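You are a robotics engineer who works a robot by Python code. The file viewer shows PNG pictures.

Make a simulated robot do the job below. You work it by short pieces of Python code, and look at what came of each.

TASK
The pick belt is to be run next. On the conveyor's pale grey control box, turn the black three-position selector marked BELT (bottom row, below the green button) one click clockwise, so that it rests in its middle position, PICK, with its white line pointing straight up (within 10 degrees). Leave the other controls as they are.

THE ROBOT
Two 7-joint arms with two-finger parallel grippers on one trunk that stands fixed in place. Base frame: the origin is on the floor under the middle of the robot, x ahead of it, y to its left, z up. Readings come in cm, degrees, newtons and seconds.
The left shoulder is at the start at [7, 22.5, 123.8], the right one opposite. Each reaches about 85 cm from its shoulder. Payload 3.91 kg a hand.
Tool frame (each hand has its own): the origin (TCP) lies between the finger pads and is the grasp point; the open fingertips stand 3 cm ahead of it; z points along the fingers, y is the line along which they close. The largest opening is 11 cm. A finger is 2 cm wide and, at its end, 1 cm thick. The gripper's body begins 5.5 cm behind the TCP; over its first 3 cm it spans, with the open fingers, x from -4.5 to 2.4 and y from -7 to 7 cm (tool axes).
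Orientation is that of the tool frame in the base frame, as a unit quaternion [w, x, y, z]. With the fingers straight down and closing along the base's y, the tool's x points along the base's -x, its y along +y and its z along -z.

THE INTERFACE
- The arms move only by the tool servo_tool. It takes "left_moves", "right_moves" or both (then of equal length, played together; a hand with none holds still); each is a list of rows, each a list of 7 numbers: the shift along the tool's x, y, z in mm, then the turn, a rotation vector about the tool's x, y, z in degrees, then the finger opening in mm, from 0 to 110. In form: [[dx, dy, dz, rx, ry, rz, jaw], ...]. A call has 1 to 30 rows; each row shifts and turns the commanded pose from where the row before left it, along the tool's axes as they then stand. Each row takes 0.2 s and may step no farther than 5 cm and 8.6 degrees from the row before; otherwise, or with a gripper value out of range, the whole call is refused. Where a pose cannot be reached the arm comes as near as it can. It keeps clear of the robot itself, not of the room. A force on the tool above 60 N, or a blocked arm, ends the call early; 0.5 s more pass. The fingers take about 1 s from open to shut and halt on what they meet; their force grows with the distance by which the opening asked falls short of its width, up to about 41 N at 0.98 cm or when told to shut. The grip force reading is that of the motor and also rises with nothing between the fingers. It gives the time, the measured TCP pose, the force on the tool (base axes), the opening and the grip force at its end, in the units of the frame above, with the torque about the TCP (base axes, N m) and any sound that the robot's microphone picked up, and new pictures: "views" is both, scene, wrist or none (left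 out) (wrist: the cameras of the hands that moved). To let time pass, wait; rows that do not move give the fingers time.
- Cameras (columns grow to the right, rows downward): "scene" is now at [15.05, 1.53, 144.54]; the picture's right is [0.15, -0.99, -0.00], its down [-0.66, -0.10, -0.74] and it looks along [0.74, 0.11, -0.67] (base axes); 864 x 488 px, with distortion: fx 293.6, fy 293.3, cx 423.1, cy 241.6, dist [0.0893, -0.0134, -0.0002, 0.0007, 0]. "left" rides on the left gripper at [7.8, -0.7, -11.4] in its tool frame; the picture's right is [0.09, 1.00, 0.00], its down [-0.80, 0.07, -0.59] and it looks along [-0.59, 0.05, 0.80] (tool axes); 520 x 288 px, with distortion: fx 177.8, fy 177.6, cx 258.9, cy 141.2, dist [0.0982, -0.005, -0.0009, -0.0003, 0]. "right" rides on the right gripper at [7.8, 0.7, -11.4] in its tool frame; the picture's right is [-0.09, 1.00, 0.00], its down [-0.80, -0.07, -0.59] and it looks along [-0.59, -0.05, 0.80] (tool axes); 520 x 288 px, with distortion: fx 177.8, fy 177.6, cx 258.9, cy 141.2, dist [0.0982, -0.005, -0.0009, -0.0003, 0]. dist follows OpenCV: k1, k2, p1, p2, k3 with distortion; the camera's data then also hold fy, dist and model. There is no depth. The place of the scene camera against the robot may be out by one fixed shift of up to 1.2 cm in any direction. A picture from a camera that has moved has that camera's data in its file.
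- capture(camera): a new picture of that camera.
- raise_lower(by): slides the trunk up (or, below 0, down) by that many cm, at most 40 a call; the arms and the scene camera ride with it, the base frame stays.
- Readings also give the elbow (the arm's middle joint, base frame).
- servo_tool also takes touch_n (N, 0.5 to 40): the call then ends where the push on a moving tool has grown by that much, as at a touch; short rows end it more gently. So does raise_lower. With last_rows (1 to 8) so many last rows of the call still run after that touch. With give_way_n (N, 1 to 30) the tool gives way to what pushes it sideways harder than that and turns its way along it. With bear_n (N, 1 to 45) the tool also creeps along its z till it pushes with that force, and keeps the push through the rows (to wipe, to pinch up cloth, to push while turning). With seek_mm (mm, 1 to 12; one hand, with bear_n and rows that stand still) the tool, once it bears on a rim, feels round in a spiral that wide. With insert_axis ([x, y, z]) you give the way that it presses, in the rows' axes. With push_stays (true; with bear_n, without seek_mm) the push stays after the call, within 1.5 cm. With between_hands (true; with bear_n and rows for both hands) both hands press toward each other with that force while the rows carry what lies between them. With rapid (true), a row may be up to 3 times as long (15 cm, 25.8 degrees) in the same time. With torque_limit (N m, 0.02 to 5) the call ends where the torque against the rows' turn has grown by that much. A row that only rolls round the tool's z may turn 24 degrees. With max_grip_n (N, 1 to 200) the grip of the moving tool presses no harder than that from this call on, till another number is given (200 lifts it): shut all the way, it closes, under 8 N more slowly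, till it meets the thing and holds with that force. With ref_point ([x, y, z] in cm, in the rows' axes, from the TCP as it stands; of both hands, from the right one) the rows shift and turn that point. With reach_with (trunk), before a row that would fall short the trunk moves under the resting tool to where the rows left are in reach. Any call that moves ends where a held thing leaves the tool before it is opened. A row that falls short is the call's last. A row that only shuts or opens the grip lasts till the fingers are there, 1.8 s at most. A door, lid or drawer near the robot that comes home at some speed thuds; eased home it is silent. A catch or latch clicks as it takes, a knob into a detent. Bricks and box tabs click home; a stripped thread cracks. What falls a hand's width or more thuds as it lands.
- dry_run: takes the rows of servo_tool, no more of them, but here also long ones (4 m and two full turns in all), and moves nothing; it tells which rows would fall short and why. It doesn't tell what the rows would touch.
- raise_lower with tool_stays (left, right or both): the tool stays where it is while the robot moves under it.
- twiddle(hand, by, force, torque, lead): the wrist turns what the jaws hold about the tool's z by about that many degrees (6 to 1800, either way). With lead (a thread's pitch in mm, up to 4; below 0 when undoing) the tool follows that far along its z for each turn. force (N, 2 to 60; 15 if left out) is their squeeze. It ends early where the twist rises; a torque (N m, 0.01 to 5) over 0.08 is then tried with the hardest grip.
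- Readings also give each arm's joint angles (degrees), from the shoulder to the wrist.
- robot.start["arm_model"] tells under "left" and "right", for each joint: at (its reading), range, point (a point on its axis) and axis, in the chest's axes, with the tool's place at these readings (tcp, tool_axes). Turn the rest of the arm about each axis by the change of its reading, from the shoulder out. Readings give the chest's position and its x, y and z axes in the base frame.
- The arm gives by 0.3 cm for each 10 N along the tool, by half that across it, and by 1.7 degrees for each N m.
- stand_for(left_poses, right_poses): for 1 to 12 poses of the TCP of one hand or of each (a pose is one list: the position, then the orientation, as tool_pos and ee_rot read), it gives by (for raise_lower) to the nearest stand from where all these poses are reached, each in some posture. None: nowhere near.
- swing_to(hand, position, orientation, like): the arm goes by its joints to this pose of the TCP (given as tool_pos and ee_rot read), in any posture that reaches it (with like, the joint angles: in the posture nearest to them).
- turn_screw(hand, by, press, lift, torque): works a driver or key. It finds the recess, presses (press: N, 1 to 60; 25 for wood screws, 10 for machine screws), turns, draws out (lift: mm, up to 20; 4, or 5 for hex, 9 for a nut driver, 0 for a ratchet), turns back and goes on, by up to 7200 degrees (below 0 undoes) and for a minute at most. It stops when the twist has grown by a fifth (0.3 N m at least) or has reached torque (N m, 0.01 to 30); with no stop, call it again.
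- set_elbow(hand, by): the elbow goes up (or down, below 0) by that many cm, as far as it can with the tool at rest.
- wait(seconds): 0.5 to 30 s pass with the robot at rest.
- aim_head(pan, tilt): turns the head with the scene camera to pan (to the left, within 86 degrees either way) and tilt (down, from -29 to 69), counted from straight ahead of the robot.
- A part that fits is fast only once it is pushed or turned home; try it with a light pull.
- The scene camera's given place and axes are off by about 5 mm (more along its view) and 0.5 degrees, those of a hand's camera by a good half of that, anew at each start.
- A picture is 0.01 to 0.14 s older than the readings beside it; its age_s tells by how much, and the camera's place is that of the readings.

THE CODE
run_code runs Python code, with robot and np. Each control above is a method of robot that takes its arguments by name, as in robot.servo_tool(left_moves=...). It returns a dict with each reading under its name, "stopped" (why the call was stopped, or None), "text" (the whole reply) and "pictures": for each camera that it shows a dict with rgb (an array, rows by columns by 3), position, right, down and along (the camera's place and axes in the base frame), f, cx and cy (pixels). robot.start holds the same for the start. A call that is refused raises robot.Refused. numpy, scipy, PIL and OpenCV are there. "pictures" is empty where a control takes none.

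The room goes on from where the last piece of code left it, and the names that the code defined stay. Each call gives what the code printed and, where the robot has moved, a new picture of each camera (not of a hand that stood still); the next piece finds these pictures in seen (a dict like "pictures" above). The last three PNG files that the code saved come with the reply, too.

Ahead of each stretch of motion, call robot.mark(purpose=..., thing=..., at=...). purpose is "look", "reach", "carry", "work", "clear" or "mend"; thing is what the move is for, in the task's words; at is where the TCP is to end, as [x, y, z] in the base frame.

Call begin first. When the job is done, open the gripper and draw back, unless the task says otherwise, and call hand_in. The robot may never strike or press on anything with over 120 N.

Request:
begin()

```text
The code runs in /workdir/runs/start0.
time: 0.0
left_tool_pos: [52.96, 31.02, 121.55]
left_ee_rot: [0.0, -0.001, 1.0, -0.001]
left_contact_force: [0.2, 0.6, -0.3]
left_torque: [-0.02, 0.02, -0.01]
left_opening: 11.0
left_finger_force: 0.1
left_joint angles: [147.9, 27.7, -146.4, 77.8, -83.8, 51.1, 117.2]
left_elbow: [23.02, 35.77, 145.87]
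right_tool_pos: [51.6, -19.76, 128.24]
right_ee_rot: [0.0, 0.001, 1.0, 0.0]
right_contact_force: [0.7, -0.5, -0.9]
right_torque: [-0.02, 0.01, -0.01]
right_opening: 10.99
right_finger_force: 0.1
right_joint angles: [153.8, 11.0, -146.1, 75.3, -83.8, 66.9, 124.4]
right_elbow: [21.59, -27.15, 149.59]
trunk travel left (down, up): [-73.3, 20.7]
chest position: [0.56, -0.01, 123.65]
chest axes: [[1.0, 0.0, -0.0042], [0.0, 1.0, -0.0006], [0.0042, 0.0006, 1.0]]
head pan, tilt: [8.7, 41.6]
at 0 s; pictures: scene, right, left
```

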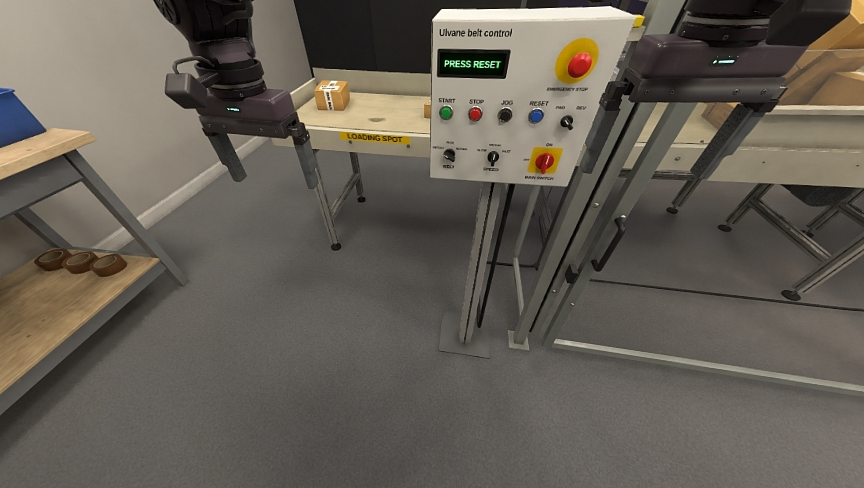

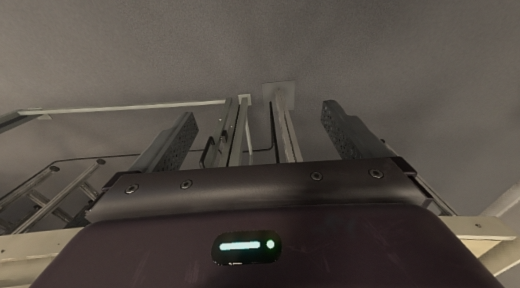

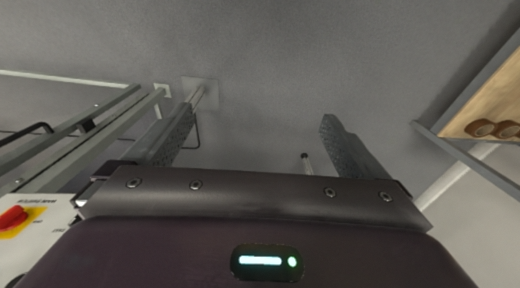

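```python
from PIL import Image
import cv2
s=robot.start
print(s.keys())
for k,p in s['pictures'].items():
    print(k,{a:b for a,b in p.items() if a!='rgb'})
print(s['arm_model'])
im=s['pictures']['scene']['rgb']
Image.fromarray(im[0:200,410:660]).resize((1250,1000),Image.LANCZOS).save('a.png')
Image.fromarray(im[130:185,420:520]).resize((1200,660),Image.LANCZOS).save('b.png')
Image.fromarray(s['pictures']['left']['rgb']).resize((1560,864),Image.LANCZOS).save('c.png')
```

```text
dict_keys(['stopped', 'text', 'time', 'left_tool_pos', 'left_ee_rot', 'left_contact_force', 'left_torque', 'left_opening', 'left_finger_force', 'left_joint angles', 'left_elbow', 'right_tool_pos', 'right_ee_rot', 'right_contact_force', 'right_torque', 'right_opening', 'right_finger_force', 'right_joint angles', 'right_elbow', 'trunk travel left (down, up)', 'chest position', 'chest axes', 'head pan, tilt', 'pictures', 'arm_model'])
scene {'position': array([ 15.05,   1.53, 144.54]), 'right': array([ 1.517e-01, -9.884e-01, -1.000e-04]), 'down': array([-0.6598, -0.1012, -0.7446]), 'along': array([ 0.736 ,  0.113 , -0.6675]), 'f': 293.6, 'cx': 423.1, 'cy': 241.6, 'fy': 293.3, 'dist': array([ 0.0893, -0.0134, -0.0002,  0.0007,  0.    ]), 'model': 'radial', 'age_s': 0.044}
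right {'position': array([ 43.7 , -18.86, 139.59]), 'right': array([8.660e-02, 9.962e-01, 5.000e-04]), 'down': array([ 0.8027, -0.0701,  0.5923]), 'along': array([ 0.5901, -0.0509, -0.8057]), 'f': 177.8, 'cx': 258.9, 'cy': 141.2, 'fy': 177.6, 'dist': array([ 0.0982, -0.005 , -0.0009, -0.0003,  0.    ]), 'model': 'radial', 'age_s': 0.038}
left {'position': array([ 45.17,  30.39, 132.92]), 'right': array([-0.0883,  0.9961, -0.0022]), 'down': array([0.8006, 0.0723, 0.5949]), 'along': array([ 0.5928,  0.0507, -0.8038]), 'f': 177.8, 'cx': 258.9, 'cy': 141.2, 'fy': 177.6, 'dist': array([ 0.0982, -0.005 , -0.0009, -0.0003,  0.    ]), 'model': 'radial', 'age_s': 0.057}
{'left': {'at': [147.86, 27.74, -146.44, 77.81, -83.79, 51.13, 117.23], 'range': [[-66.0, 170.0], [-23.0, 147.0], [-147.0, 147.0], [2.0, 144.0], [-84.0, 84.0], [-115.0, 115.0], [-172.0, 172.0]], 'point': [[6.48, 15.43, 0.06], [6.48, 22.43, 0.06], [10.69, 26.61, 6.82], [22.2, 35.4, 22.16], [49.06, 25.69, 22.06], [51.78, 30.88, 17.39], [51.84, 30.88, 11.89]], 'axis': [[0.0, -1.0, -0.0006], [-0.849, -0.0003, 0.5285], [-0.4677, -0.4651, -0.7516], [0.2644, 0.7378, -0.6211], [-0.279, -0.5579, -0.7816], [-0.8892, 0.4575, -0.0091], [-0.0103, -0.0002, 0.9999]], 'slides': [False, False, False, False, False, False, False], 'tcp': [51.98, 30.89, -1.61], 'tool_axes': [[-0.9999, -0.0001, -0.0103], [-0.0001, 1.0, 0.0001], [0.0103, 0.0002, -0.9999]]}, 'right': {'at': [153.75, 10.98, -146.13, 75.26, -83.84, 66.92, 124.38], 'range': [[-66.0, 170.0], [-23.0, 147.0], [-147.0, 147.0], [2.0, 144.0], [-84.0, 84.0], [-115.0, 115.0], [-172.0, 172.0]], 'point': [[6.48, -15.57, 0.04], [6.48, -22.57, 0.03], [10.35, -24.29, 7.97], [20.98, -27.21, 25.96], [46.38, -14.16, 26.81], [50.3, -19.84, 23.89], [50.34, -19.84, 18.4]], 'axis': [[0.0, -1.0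, -0.0006], [0.8988, 0.0003, -0.4384], [0.4304, -0.191, 0.8822], [-0.4316, 0.8149, 0.387], [0.2145, -0.3239, 0.9214], [0.8248, 0.5654, 0.0068], [0.0077, 0.0007, -1.0]], 'slides': [False, False, False, False, False, False, False], 'tcp': [50.45, -19.83, 4.9], 'tool_axes': [[-1.0, -0.0009, -0.0077], [-0.0009, 1.0, 0.0007], [0.0077, 0.0007, -1.0]]}}
at 0 s; pictures: a.png, b.png, c.png
```

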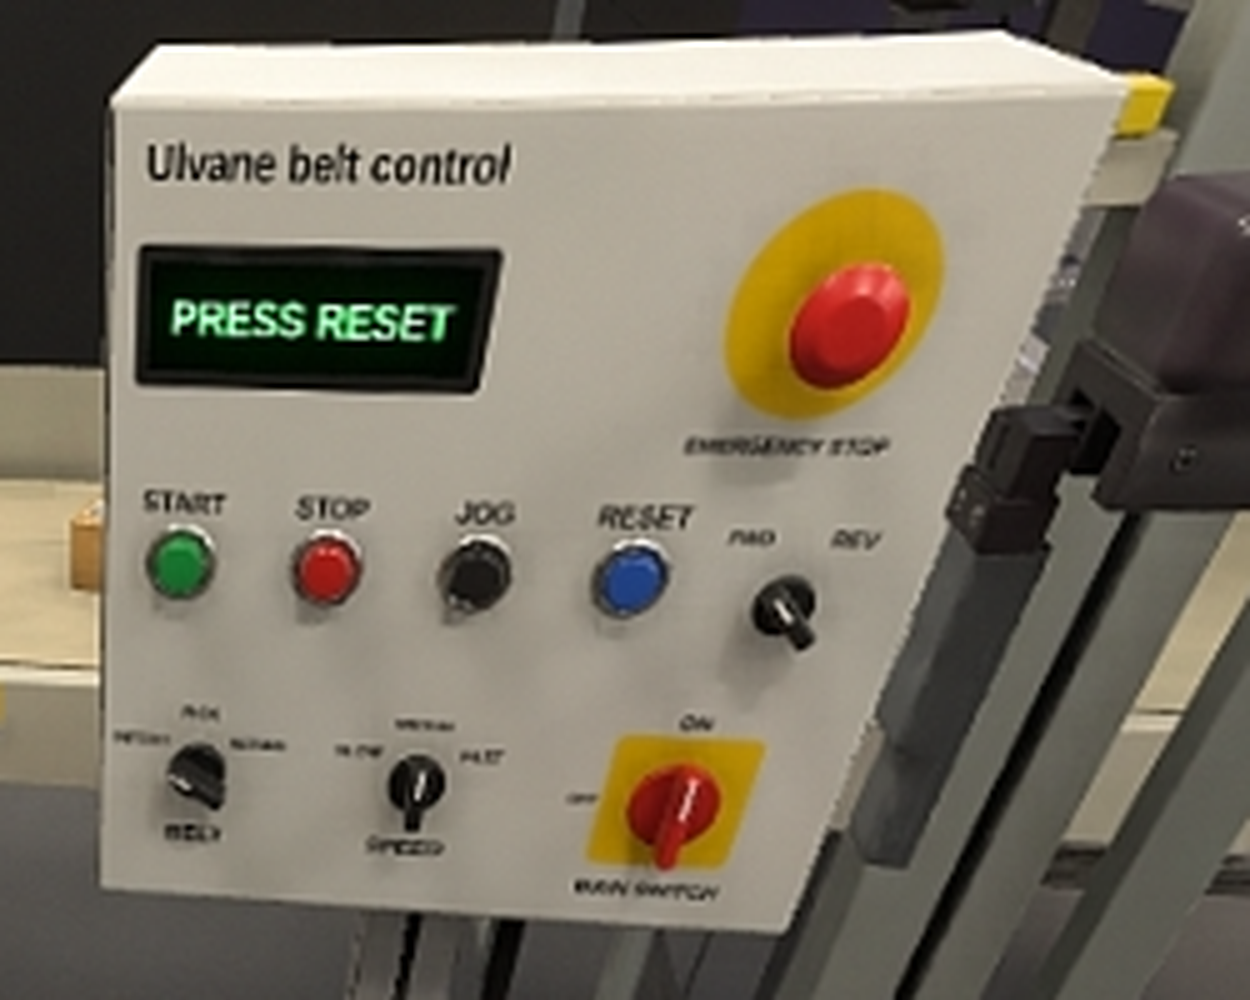

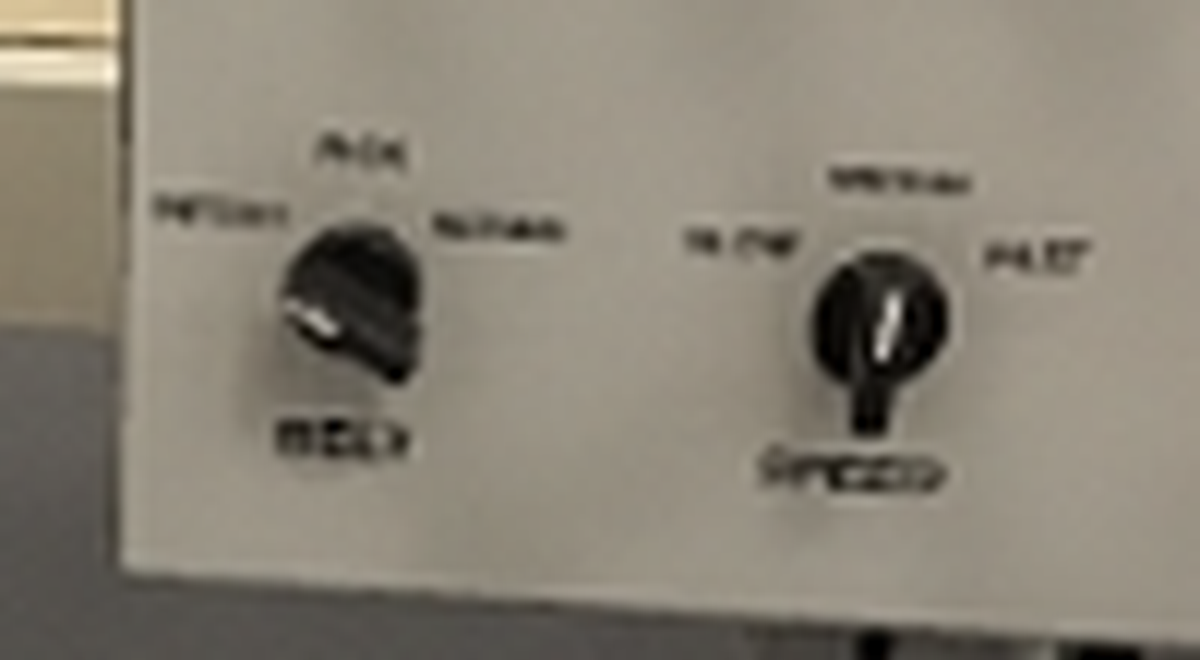

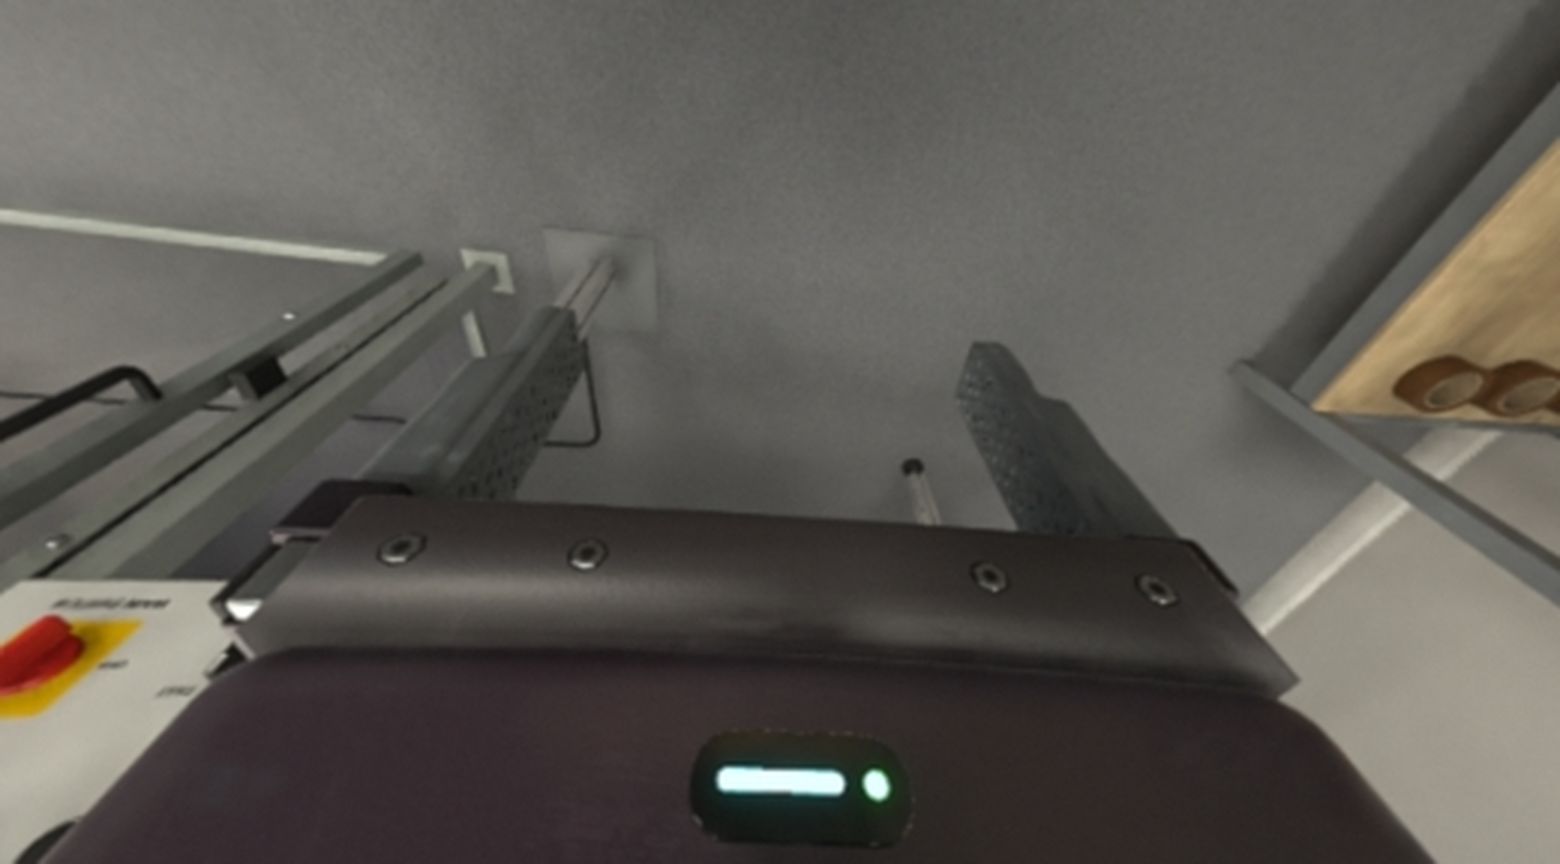

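```python
from scipy.spatial.transform import Rotation as Ro
from scipy.optimize import least_squares
np.set_printoptions(precision=3,suppress=True)
def K(p): return np.array([[p['f'],0,p['cx']],[0,p['fy'],p['cy']],[0,0,1.]])
def ray(p,uv):
    x=cv2.undistortPointsIter(np.array([[uv]],float),K(p),np.array(p['dist']),None,None,(3,100,1e-9))[0,0]
    d=x[0]*np.array(p['right'])+x[1]*np.array(p['down'])+np.array(p['along'])
    return np.array(p['position'],float),d/np.linalg.norm(d)
def proj(p,X):
    X=np.atleast_2d(X)-np.array(p['position'])
    c=np.stack([X@p['right'],X@p['down'],X@p['along']],1)
    return cv2.projectPoints(c,np.zeros(3),np.zeros(3),K(p),np.array(p['dist']))[0][:,0]
def tri(rs):
    A=np.zeros((3,3));b=np.zeros(3)
    for o,d in rs:
        M=np.eye(3)-np.outer(d,d);A+=M;b+=M@o
    X=np.linalg.solve(A,b)
    return X,[np.linalg.norm(np.cross(X-o,d)) for o,d in rs]
S0=s['pictures']['scene'];L0=s['pictures']['left'];R0=s['pictures']['right']
a=lambda u,v:(410+(u+.5)/5-.5,(v+.5)/5-.5)
c=lambda u,v:((u+.5)/3-.5,(v+.5)/3-.5)
for n,u,v in [('BL',a(586,862),c(139,621)),('TL',a(617,736),c(38,715)),('OFF',a(582,798),c(113,665)),('FAST',a(482,757),c(176,691)),('MAIN',a(647,890),c(111,603)),('boxBR',a(783,933),c(17,581))]:
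    print(n,tri([ray(S0,u),ray(L0,v)]))
# panel orientation from its rectangle
cs=[a(112,104),a(1128,88),a(783,933),a(102,886)]
d=[ray(S0,u)[1] for u in cs]
h=np.cross(np.cross(d[0],d[1]),np.cross(d[3],d[2]));h/=np.linalg.norm(h)
v=np.cross(np.cross(d[0],d[3]),np.cross(d[1],d[2]));v/=np.linalg.norm(v)
print(h,v,h@v,np.cross(h,v))
print(ray(S0,(449.3,153.8)))
```

```text
BL (array([ 88.339, -14.547, 105.861]), [np.float64(0.27506556175511104), np.float64(0.27506556175509117)])
TL (array([ 88.712, -14.473, 112.379]), [np.float64(0.33817088646601473), np.float64(0.3381708864659927)])
OFF (array([ 88.883, -13.639, 109.016]), [np.float64(0.34020904360522275), np.float64(0.3402090436052152)])
FAST (array([ 88.89 ,  -8.343, 110.912]), [np.float64(0.33068462130048487), np.float64(0.3306846213004677)])
MAIN (array([ 88.754, -18.033, 104.161]), [np.float64(0.35147966532460156), np.float64(0.351479665324594)])
boxBR (array([ 88.473, -25.241, 102.377]), [np.float64(0.2730500941750988), np.float64(0.27305009417510046)])
[ 0.008  1.    -0.003] [ 0.02  -0.004 -1.   ] -0.0003201626101069323 [-1.     0.007 -0.02 ]
(array([ 15.05,   1.53, 144.54]), array([ 0.903,  0.053, -0.427]))
at 0 s; pictures: none, as the robot has not moved
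```

```python
def onx(p,uv,x):
    o,d=ray(p,uv);return o+d*(x-o[0])/d[0]
def rect(p,x,yc,zc,half,n=900,img=None):
    g=np.linspace(half,-half,n)
    Y,Z=np.meshgrid(yc+g,zc+g)
    uv=proj(p,np.stack([np.full(Y.size,x),Y.ravel(),Z.ravel()],1)).astype(np.float32).reshape(n,n,2)
    return cv2.remap(p['rgb'] if img is None else img,uv[...,0],uv[...,1],cv2.INTER_CUBIC)
b=lambda u,v:(420+(u+.5)/12-.5,130+(v+.5)/12-.5)
for x in (88.6,88,86.5,86):
    print(x,'disc',onx(S0,b(353,287),x),'line',onx(S0,b(285,302),x),onx(S0,b(337,330),x),'speed',onx(S0,b(880,320),x),onx(S0,b(893,293),x),onx(S0,b(882,360),x))
Image.fromarray(rect(S0,88.6,0,112,14)).save('a.png')
def Rt(roll):  # roll: clockwise as the robot sees it, 0 = tool x down
    R=np.array([[0,0,1],[0,1,0],[-1,0,0.]])
    return R@Ro.from_euler('z',roll,degrees=True).as_matrix()
def q(R):
    x,y,z,w=Ro.from_matrix(R).as_quat();return [w,x,y,z]
def Rq(qq): return Ro.from_quat([qq[1],qq[2],qq[3],qq[0]]).as_matrix()
def rows(p0,R0_,p1,R1,j0,j1,n=None,ease=True,mstep=3.5,rstep=7):
    p0=np.array(p0,float);p1=np.array(p1,float)
    rv=Ro.from_matrix(R0_.T@R1).as_rotvec()
    if n is None: n=int(np.ceil(max(np.linalg.norm(p1-p0)/mstep,np.degrees(np.linalg.norm(rv))/rstep,1)))+(2 if ease else 0)
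    w=np.ones(n)
    if ease and n>=4: w[0]=w[-1]=.4;w[1]=w[-2]=.8
    t=np.r_[0,np.cumsum(w)/w.sum()]
    out=[]
    for i in range(n):
        Ri=R0_@Ro.from_rotvec(rv*t[i]).as_matrix()
        dt=t[i+1]-t[i]
        out.append([float(v) for v in [*(Ri.T@(p1-p0)*dt*10),*np.degrees(rv*dt),j0+(j1-j0)*t[i+1]]])
    return out
P0=np.array(s['left_tool_pos']);RL0=Rq(s['left_ee_rot'])
for r0 in (-60,120):
    print(r0,robot.stand_for(left_poses=[[84.6,5.8,109.5]+q(Rt(r0)),[84.6,5.8,109.5]+q(Rt(r0+60)),[75,5.8,109.5]+q(Rt(r0))])['text'])
    rr=rows(P0,RL0,[75,5.8,109.5],Rt(r0),110,40,n=20)+rows([75,5.8,109.5],Rt(r0),[84.6,5.8,109.5],Rt(r0),40,40,n=3)+[[0,0,0,0,0,20,40]]*3
    d=robot.dry_run(left_moves=rr);print(d)
```

```text
88.6 disc [ 88.6     5.956 109.88 ] line [ 88.6     7.427 109.437] [ 88.6     6.246 108.868] speed [ 88.6    -5.341 109.847] [ 88.6    -5.51  110.463] [ 88.6    -5.532 108.949]
88 disc [ 88.      5.92  110.163] line [ 88.      7.378 109.723] [ 88.      6.208 109.159] speed [ 88.     -5.285 110.13 ] [ 88.     -5.453 110.741] [ 88.     -5.474 109.239]
86.5 disc [ 86.5    5.83 110.87] line [ 86.5     7.258 110.439] [ 86.5     6.111 109.887] speed [ 86.5    -5.145 110.838] [ 86.5    -5.309 111.436] [ 86.5    -5.33  109.965]
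86 disc [ 86.      5.8   111.106] line [ 86.      7.218 110.678] [ 86.      6.079 110.129] speed [ 86.     -5.098 111.074] [ 86.     -5.261 111.667] [ 86.     -5.282 110.207]
-60 by: -10.0
{'stopped': None, 'text': 'every row is in reach', 'every row is in reach': '', 'pictures': {}}
120 by: -10.0
{'stopped': None, 'text': 'every row is in reach', 'every row is in reach': '', 'pictures': {}}
at 0 s; pictures: scene, a.png
```

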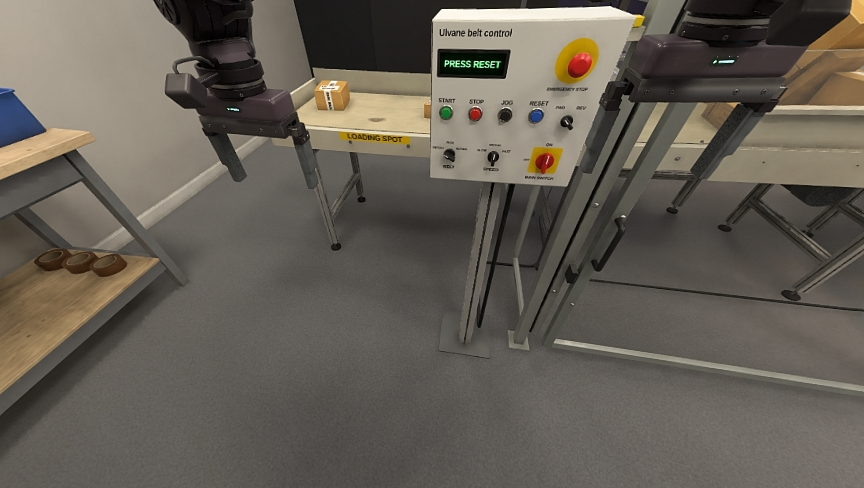

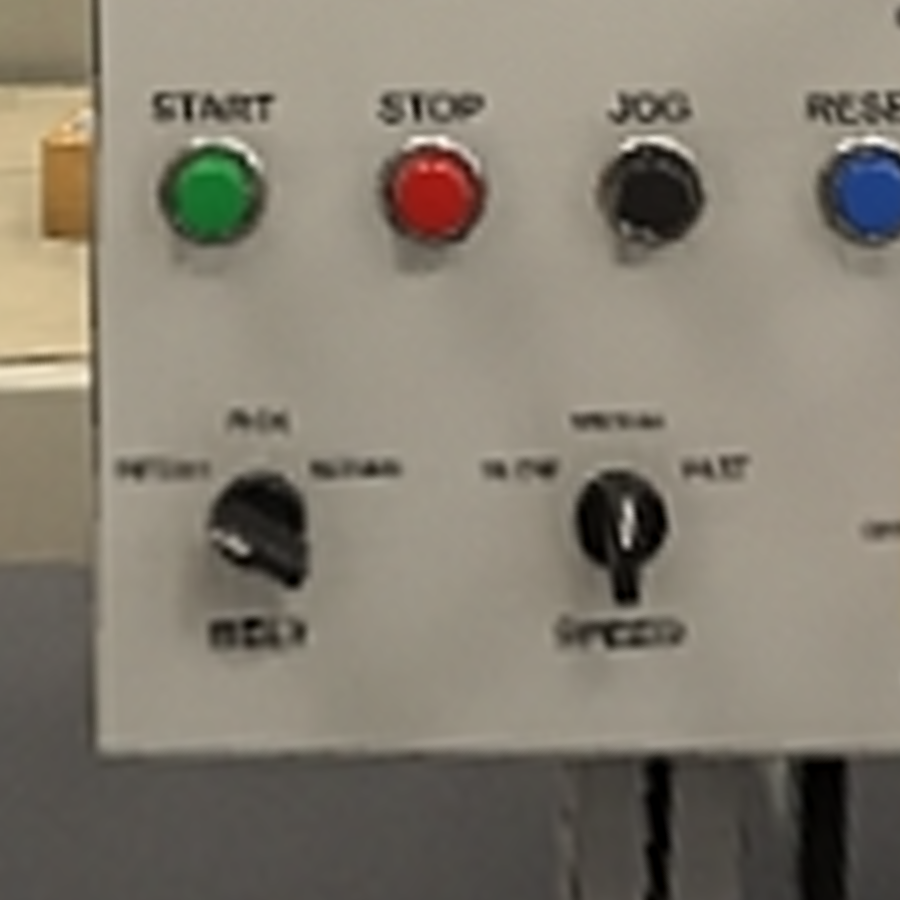

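```python
for r0 in (-60,120):
  for xe in (85,85.5,86,87,88):
    rr=rows(P0,RL0,[77,5.9,110],Rt(r0),110,40,n=20)+rows([77,5.9,110],Rt(r0),[xe,5.9,110],Rt(r0),40,40,n=3)+[[0,0,0,0,0,20,40]]*3
    d=robot.dry_run(left_moves=rr);print(r0,xe,d['text'])
for xe in (82,83,84,85):
    print(xe,robot.stand_for(left_poses=[[xe,5.9,110]+q(Rt(-60)),[xe,5.9,110]+q(Rt(0))])['text'])
```

```text
-60 85 every row is in reach
-60 85.5 every row is in reach
-60 86 every row is in reach
-60 87 every row is in reach
-60 88 every row is in reach
120 85 every row is in reach
120 85.5 every row is in reach
120 86 every row is in reach
120 87 every row is in reach
120 88 every row is in reach
82 by: -10.0
83 by: -10.0
84 by: -10.0
85 by: -10.0
at 0 s; pictures: scene
```

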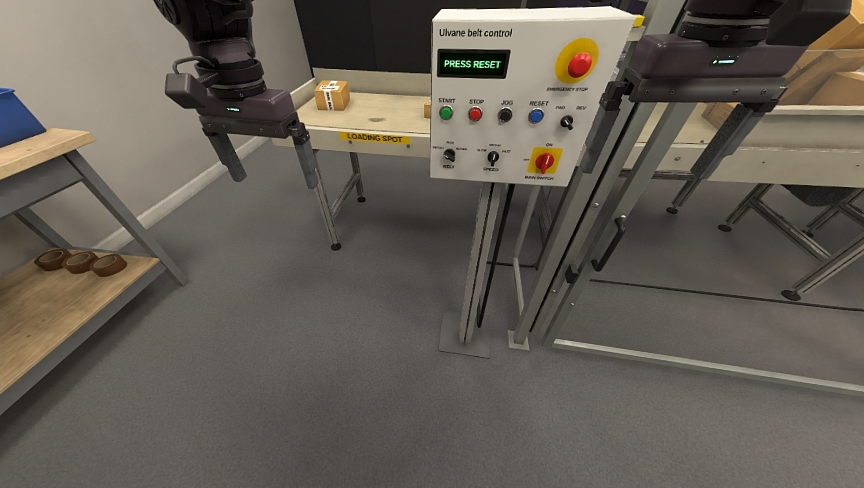

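```python
am=s['arm_model']['left']
CP=np.array(s['chest position']);CA=np.array(s['chest axes']).T
def fk(j,cp=CP,ca=CA):
    p=np.array(am['tcp']);R=np.array(am['tool_axes']).T
    for i in range(6,-1,-1):
        ax=np.array(am['axis'][i]);ax/=np.linalg.norm(ax)
        M=Ro.from_rotvec(ax*np.radians(j[i]-am['at'][i])).as_matrix()
        o=np.array(am['point'][i]);p=o+M@(p-o);R=M@R
    return cp+ca@p,ca@R
lo,hi=np.array(am['range']).T
def ik(p,R,j0,dz=0):
    def f(j):
        P,Q=fk(j,CP+[0,0,dz]);return np.r_[P-p,30*Ro.from_matrix(Q.T@R).as_rotvec(),.003*(j-j0)]
    r=least_squares(f,np.clip(j0,lo+.01,hi-.01),bounds=(lo,hi));return r.x,np.linalg.norm(r.fun[:6])
for r0 in (-60,120):
  for dz in (0,-10):
    j=np.array(am['at']);rv=Ro.from_matrix(RL0.T@Rt(r0)).as_rotvec()
    for t in np.linspace(0,1,15):
        j,e=ik((P0+[0,0,dz])*(1-t)+t*np.array([77,5.9,110]),RL0@Ro.from_rotvec(rv*t).as_matrix(),j,dz)
    print(r0,dz,j.round(),round(e,2))
    j,e=ik([84.7,5.9,110],Rt(r0),j,dz);print('   ',j.round(),round(e,2))
    j,e=ik([84.7,5.9,110],Rt(r0+60),j,dz);print('   ',j.round(),round(e,2))
for xe in (89,90,92,95):
    rr=rows(P0,RL0,[77,5.9,110],Rt(-60),110,40,n=20)+rows([77,5.9,110],Rt(-60),[xe,5.9,110],Rt(-60),40,40,n=5)+[[0,0,0,0,0,20,40]]*3
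    d=robot.dry_run(left_moves=rr);print(xe,d['text'])
```

```text
-60 0 [  95.   18. -121.   74.   10.  -55.  172.] 0.0
    [  87.    7. -117.   45.    7.  -40.  172.] 0.0
    [  97.   -1. -141.   45.   -6.  -40.  145.] 0.0
-60 -10 [ 101.   23. -110.   79.   -4.  -53.  172.] 0.0
    [  97.   11. -110.   52.   -3.  -40.  172.] 0.0
    [ 108.    3. -134.   52.  -13.  -36.  143.] 0.0
120 0 [ 111.    1. -147.   73.  -17.  -53.   42.] 0.0
    [  99.   -4. -147.   45.  -10.  -39.   34.] 0.0
    [  99.   -4. -147.   45.  -10.  -39.  -26.] 0.0
120 -10 [ 125.    1. -147.   77.  -25.  -44.   49.] 0.0
    [ 112.   -3. -147.   51.  -17.  -33.   39.] 0.0
    [ 112.   -3. -147.   51.  -17.  -33.  -21.] 0.0
89 left hand would fall short: row 25, 26, 27, 28 (row 25: the arm is stretched; short by 0.4 cm and 0.0 degrees; the last pose is in reach with the trunk moved by -5.0 cm; with reach_with the robot looks for a place from which the rows are in reach)
90 left hand would fall short: row 25, 26, 27, 28 (row 25: the arm is stretched; short by 1.3 cm and 0.0 degrees; the last pose is in reach with the trunk moved by -10.0 cm; with reach_with the robot looks for a place from which the rows are in reach)
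92 left hand would fall short: row 24, 25, 26, 27, 28 (row 24: the arm is stretched; short by 1.6 cm and 0.0 degrees; no clear posture reaches the last pose from here; with reach_with the robot looks for a place from which the rows are in reach)
95 left hand would fall short: row 24, 25, 26, 27, 28 (row 24: joint 7 at its end (1 is at the shoulder); short by 4.2 cm and 0.0 degrees; no clear posture reaches the last pose from here; with reach_with the robot looks for a place from which the rows are in reach)
at 0 s; pictures: scene
```

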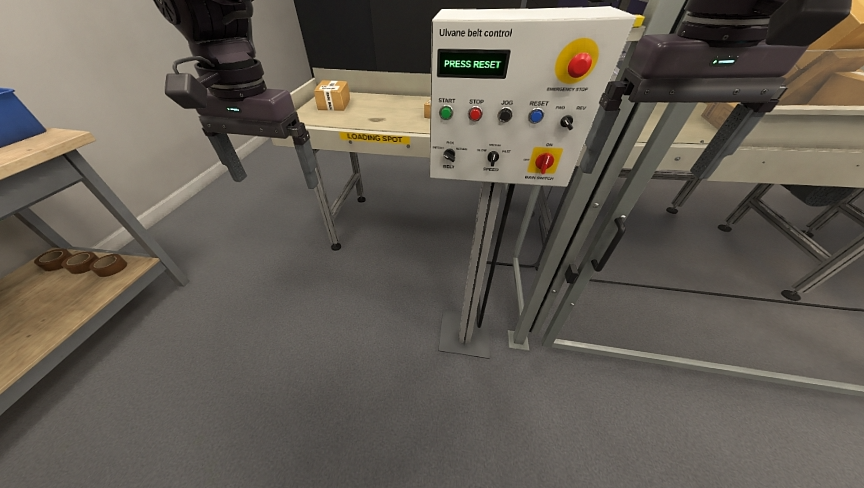

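```python
pre=[77.5,5.9,110]
rr=rows(P0,RL0,pre,Rt(120),110,40,n=19)
print(np.abs(np.array(rr)).max(0),max(np.linalg.norm(x[3:6]) for x in rr),robot.dry_run(left_moves=rr)['text'])
robot.mark(purpose='reach',thing='BELT selector',at=pre)
r1=robot.servo_tool(left_moves=rr,views='both');print(r1['text'])
L1=r1['pictures']['left'];S1=r1['pictures']['scene']
Image.fromarray(L1['rgb']).resize((1560,864),Image.LANCZOS).save('a.png')
Image.fromarray(rect(L1,88.6,0,112,14)).save('b.png')
```

```text
[ 19.577  13.543  11.936   5.217   3.012   5.223 108.391] 7.9735873297332835 every row is in reach
time: 5.1
left_tool_pos: [77.36, 5.7, 110.13]
left_ee_rot: [0.354, 0.611, 0.353, 0.613]
left_contact_force: [-0.4, 0.1, -0.6]
left_torque: [0.05, 0.03, 0.0]
left_opening: 3.9
left_finger_force: 0.1
left_joint angles: [111.1, 1.6, -146.2, 73.2, -17.2, -53.8, 41.6]
left_elbow: [35.79, 21.89, 133.21]
right_tool_pos: [51.45, -19.85, 128.21]
right_ee_rot: [-0.001, 0.0, 1.0, 0.0]
right_contact_force: [0.2, -0.2, 0.4]
right_torque: [0.03, 0.01, 0.0]
right_opening: 10.99
right_finger_force: 0.0
right_joint angles: [153.8, 11.1, -146.0, 75.4, -83.9, 66.8, 124.4]
right_elbow: [21.85, -27.48, 150.11]
left joints allow a turn about the tool's z of: [210.0, -290.0]
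trunk travel left (down, up): [-73.3, 20.7]
chest position: [0.65, -0.15, 123.72]
chest axes: [[1.0, 0.0, -0.0048], [0.0, 1.0, 0.0005], [0.0048, -0.0005, 1.0]]
head pan, tilt: [8.7, 41.6]
at 5 s; pictures: scene, left, a.png, b.png
```

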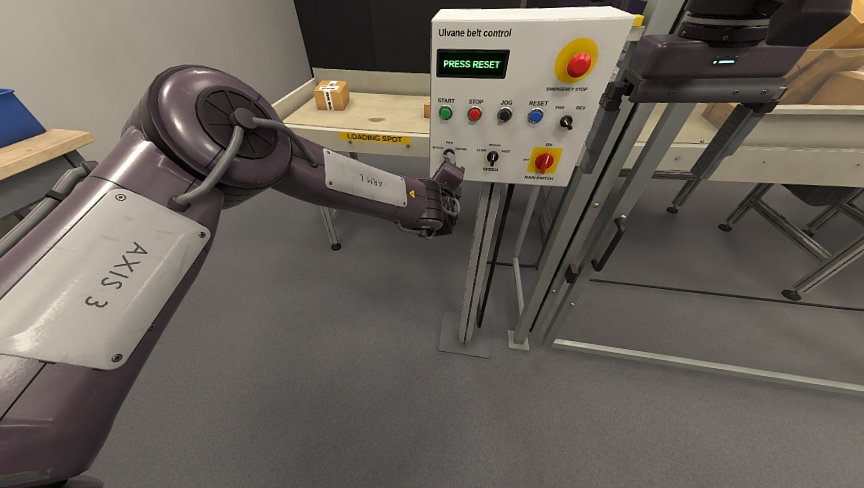

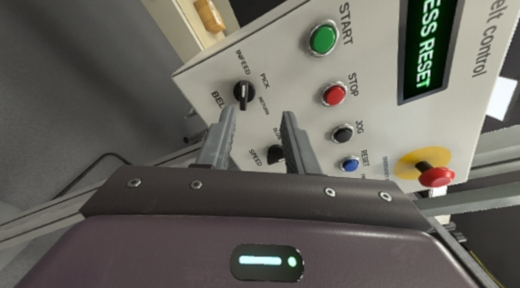

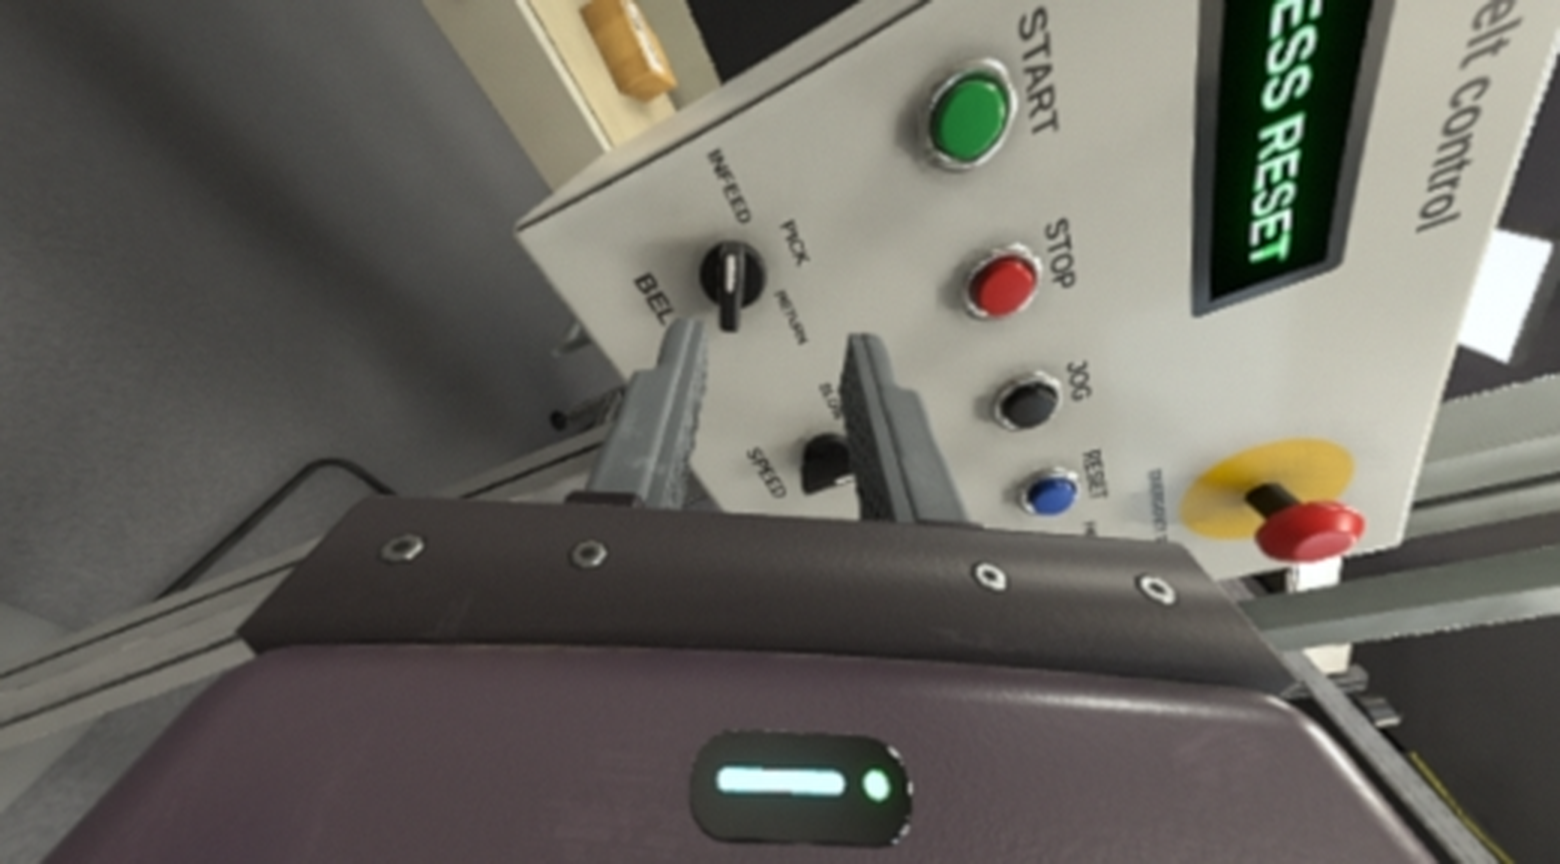

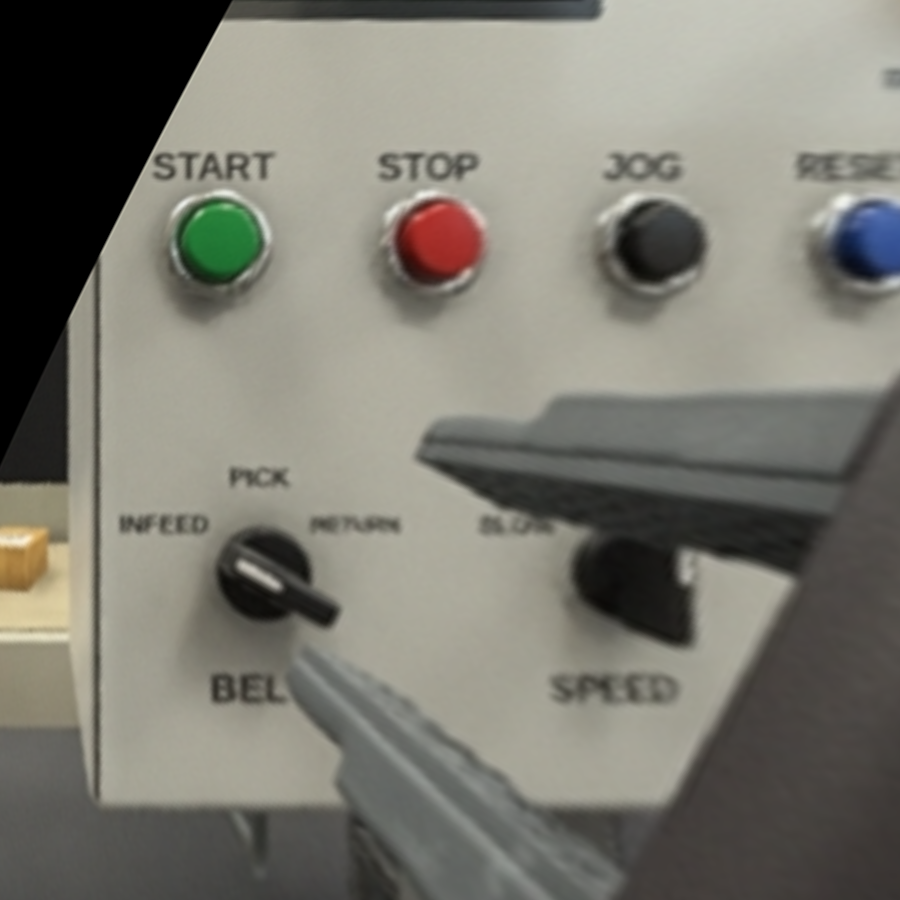

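```python
def avg(cam,n=6):
    ps=[robot.capture(camera=cam)['pictures'][cam] for _ in range(n)]
    p=dict(ps[0]);p['rgb']=np.mean([x['rgb'] for x in ps],0).round().astype(np.uint8);return p
L1=avg('left')
P1=np.array(r1['left_tool_pos']);R1=Rq(r1['left_ee_rot'])
print(L1['position'],R1.T@(L1['position']-P1))
def zoom(p,box,k,pts=(),name='a.png'):
    u0,v0,u1,v1=box
    im=cv2.resize(p['rgb'][v0:v1,u0:u1],None,fx=k,fy=k,interpolation=cv2.INTER_CUBIC)
    for X in pts:
        u,v=proj(p,X)[0];cv2.circle(im,(int(round((u-u0+.5)*k-.5)),int(round((v-v0+.5)*k-.5))),3,(255,0,255),-1)
    Image.fromarray(im).save(name)
tips=[P1+R1@np.array([x,sg*y,3]) for x in(-1,1) for sg in(-1,1) for y in (1.95,2.95)]
zoom(L1,(205,60,315,150),11,tips)
Image.fromarray(rect(L1,88.6,5.9,108.3,4.5)).save('b.png')
Image.fromarray(np.hstack([rect(S0,88.6,-14,110,13,700),rect(L0,88.6,-14,110,13,700)])).save('c.png')
```

```text
[ 66.05  12.81 113.48] [  7.852  -0.621 -11.298]
at 5 s; pictures: a.png, b.png, c.png
```

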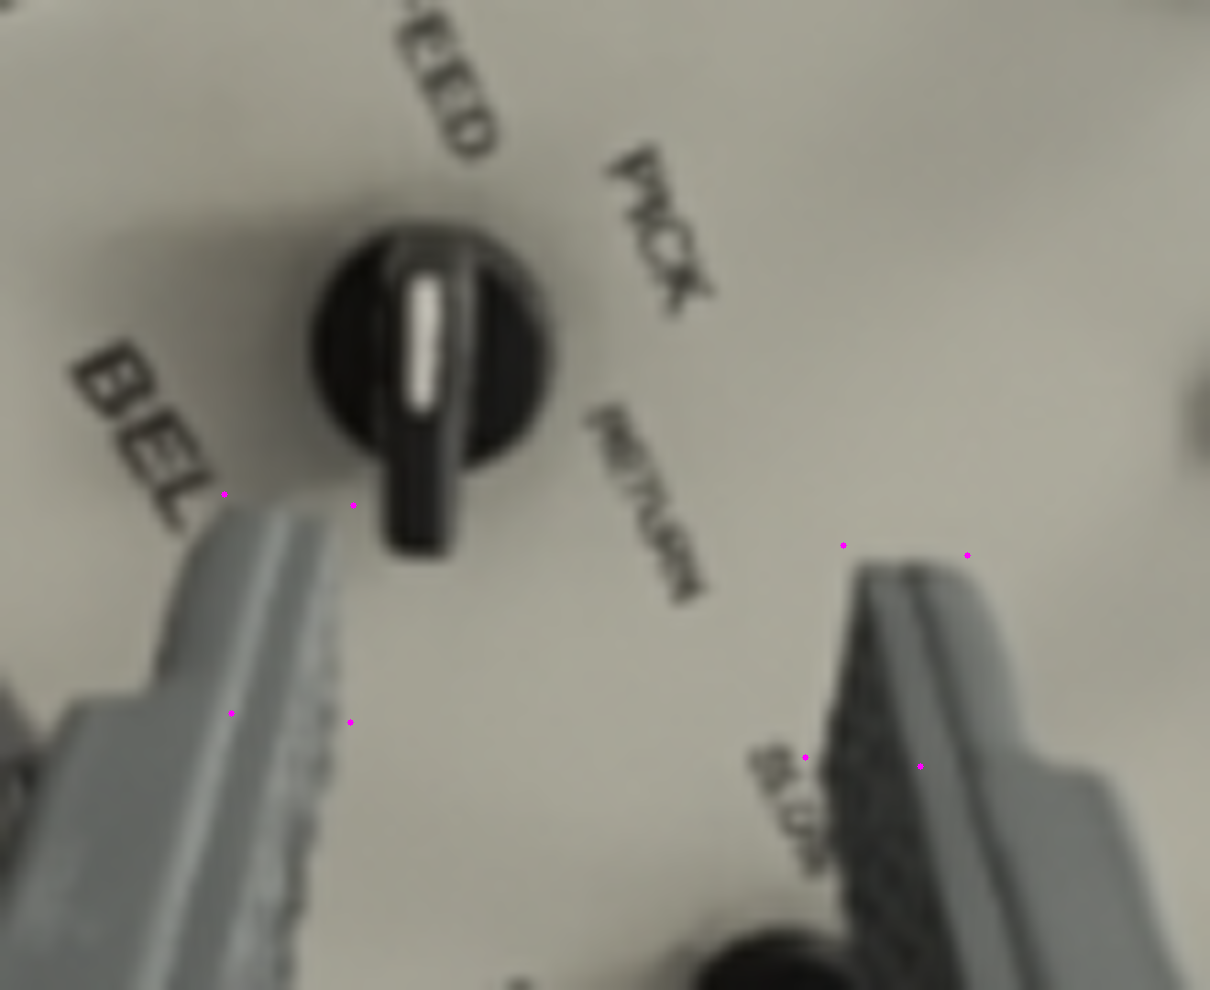

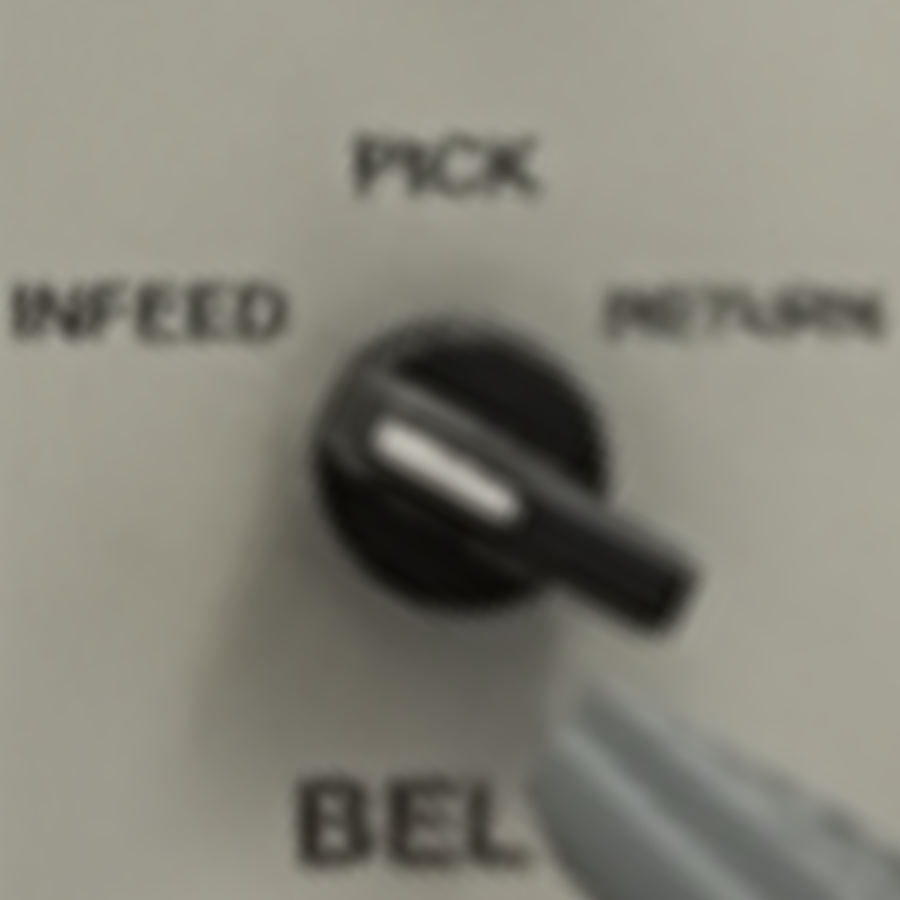

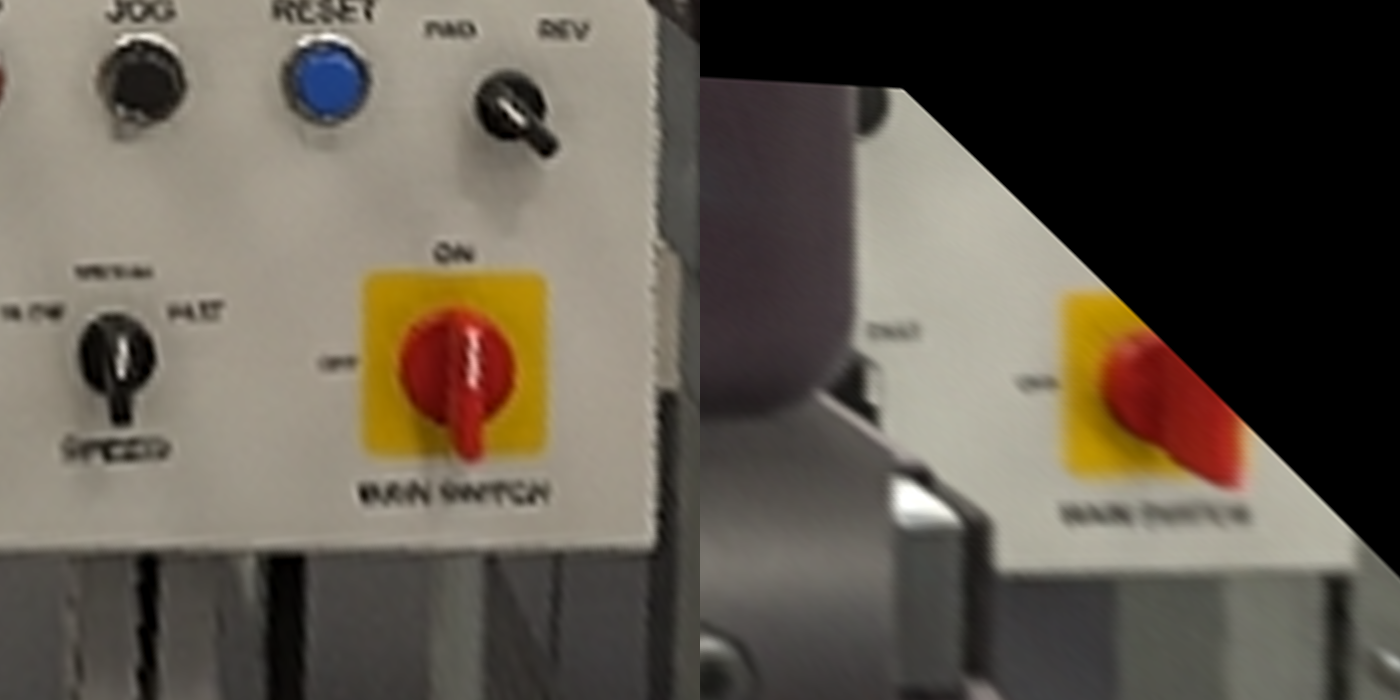

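```python
def unrect(p,uv,x,yc,zc,half,n):
    g=lambda i:half-2*half*i/(n-1)
    return proj(p,[x,yc+g(uv[0]),zc+g(uv[1])])[0]
A=(88.6,0,112,14,900);B=(88.6,-14,110,13,700)
obs=[]
for n,u,v in [('START',(212,107),(213,166)),('STOP',(432,107),(428,166)),('JOG',(650,107),(643,167)),('PICK',(258,421),(259,477)),('INF',(163,468),(163,523)),('RET',(355,468),(355,524)),('SPEED',(621,633),(615,689)),('cBL',(98,751),(100,806))]:
    obs+=[(n,'S0',unrect(S0,u,*A)),(n,'L1',unrect(L1,v,*A))]
for n,u,v in [('FAST',(195,312),(193,330)),('OFF',(338,362),(337,382)),('yTL',(362,271),(363,291)),('yBL',(362,457),(363,478)),('MAIN',(455,493),(456,513)),('cBR',(655,549),(656,570))]:
    obs+=[(n,'S0',unrect(S0,u,*B)),(n,'L0',unrect(L0,v,*B))]
for n,u,v in [('dBL',a(135,386),c(1194,318)),('dTL',a(139,244),c(1343,266)),('cTR',a(1128,88),c(1401,545))]:
    obs+=[(n,'S0',np.array(u)),(n,'L1',np.array(v))]
cams={'S0':S0,'L0':L0,'L1':L1}
def pert(p,e):
    M=np.stack([p['right'],p['down'],p['along']],1);o=dict(p)
    o['position']=p['position']+M@e[:3];M=M@Ro.from_rotvec(np.radians(e[3:])).as_matrix()
    o['right'],o['down'],o['along']=M.T;return o
def ba():
    names=sorted({o[0] for o in obs});ck=sorted(cams)
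    init=[]
    for n in names:
        o=[o for o in obs if o[0]==n][-1];init+=list(onx(cams[o[1]],o[2],88.6)[1:])
    nb=14+6*len(ck)
    def unpack(v):
        C={k:pert(cams[k],(v[2:8] if k[0]=='S' else v[8:14])+v[14+6*i:20+6*i]) for i,k in enumerate(ck)}
        X={n:np.array([v[0]+v[1]*(v[nb+2*i]-5.9),v[nb+2*i],v[nb+1+2*i]]) for i,n in enumerate(names)}
        return C,X
    def f(v):
        C,X=unpack(v)
        return np.r_[np.concatenate([(proj(C[k],X[n])[0]-uv)/.4 for n,k,uv in obs]),v[2:5]/.8,v[5:8]/.45,v[8:11]/.2,v[11:14]/.25,v[14:nb]/np.tile([.06]*3+[.12]*3,len(ck))]
    r=least_squares(f,np.r_[88.6,np.zeros(nb-1),init],loss='soft_l1',f_scale=2)
    sd=np.sqrt(np.diag(np.linalg.inv(r.jac.T@r.jac)))
    print(r.x[:14],sd[:2],np.abs(r.fun).max())
    return unpack(r.x)
C,X=ba()
print(X['PICK'])
Z=(88.6,5.9,108.3,4.5,900)
xp=X['PICK'][0]
print('disc',onx(C['L1'],unrect(L1,(461,464),*Z),xp-.25))
for h in (2,2.3,2.6,2.9): print(h,'bar top middle',onx(C['L1'],unrect(L1,(525,518),*Z),xp-h))
print(tri([ray(C['L1'],unrect(L1,(446,470),*Z)),ray(C['S0'],b(311,316))]))
```

```text
[89.58   0.002  0.632  0.575 -0.201 -0.39  -0.251 -0.008  0.133 -0.197
  0.073  0.01   0.191 -0.022] [0.363 0.007] 178.37219559173064
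[ 89.58    5.697 111.31 ]
disc [ 89.33    5.618 108.275]
2 bar top middle [ 87.58    5.559 108.173]
2.3 bar top middle [ 87.28    5.661 108.25 ]
2.6 bar top middle [ 86.98    5.764 108.327]
2.9 bar top middle [ 86.68    5.867 108.404]
(array([ 87.149,   6.42 , 108.698]), [np.float64(0.03444081145694008), np.float64(0.03444081145693308)])
at 5 s; pictures: none, as the robot has not moved
```

```python
obs=[o for o in obs if o[0] not in('dBL','dTL','cTR')]
for n,u,v in [('dBR',a(482,393),c(1194,318)),('dTR',a(505,248),c(1343,266)),('cTR',a(1128,88),c(1401,545))]:
    obs+=[(n,'S0',np.array(u)),(n,'L1',np.array(v))]
C,X=ba()
for n,k,uv in obs: print(n,k,proj(C[k],X[n])[0]-uv)
print(X['PICK'])
xp=X['PICK'][0]
print('disc',onx(C['L1'],unrect(L1,(461,464),*Z),xp-.25))
for h in (2,2.3,2.6): print(h,'bar top middle',onx(C['L1'],unrect(L1,(525,518),*Z),xp-h))
print(tri([ray(C['L1'],unrect(L1,(446,470),*Z)),ray(C['S0'],b(311,316))]))
```

```text
[89.498 -0.005 -0.023  0.581 -0.256 -0.427  0.18  -0.001  0.156 -0.076
  0.095  0.107  0.138  0.046] [0.362 0.006] 1.1658043786765404
START S0 [0.239 0.096]
START L1 [-0.012 -0.092]
STOP S0 [0.027 0.049]
STOP L1 [ 0.017 -0.02 ]
JOG S0 [0.05  0.141]
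JOG L1 [ 0.064 -0.058]
PICK S0 [0.165 0.048]
PICK L1 [-0.018 -0.08 ]
INF S0 [-0.056 -0.037]
INF L1 [-0.003  0.028]
RET S0 [0.148 0.072]
RET L1 [-0.007 -0.093]
SPEED S0 [-0.166  0.128]
SPEED L1 [0.127 0.07 ]
cBL S0 [0.01  0.051]
cBL L1 [ 0.015 -0.018]
FAST S0 [-0.043 -0.212]
FAST L0 [-0.042 -0.198]
OFF S0 [-0.072  0.009]
OFF L0 [-0.051 -0.035]
yTL S0 [0.134 0.   ]
yTL L0 [0.09  0.077]
yBL S0 [0.03  0.034]
yBL L0 [0.024 0.049]
MAIN S0 [ 0.048 -0.026]
MAIN L0 [0.035 0.007]
cBR S0 [-0.064  0.116]
cBR L0 [-0.043  0.066]
dBR S0 [-0.466 -0.318]
dBR L1 [-0.024  0.342]
dTR S0 [-0.061 -0.139]
dTR L1 [-0.059  0.033]
cTR S0 [0.051 0.056]
cTR L1 [ 0.017 -0.082]
[ 89.5     5.659 111.299]
disc [ 89.25    5.574 108.267]
2 bar top middle [ 87.5     5.513 108.164]
2.3 bar top middle [ 87.2     5.615 108.241]
2.6 bar top middle [ 86.9     5.717 108.318]
(array([ 86.952,   6.418, 108.734]), [np.float64(0.013623868291528554), np.float64(0.013623868291520732)])
at 5 s; pictures: none, as the robot has not moved
```

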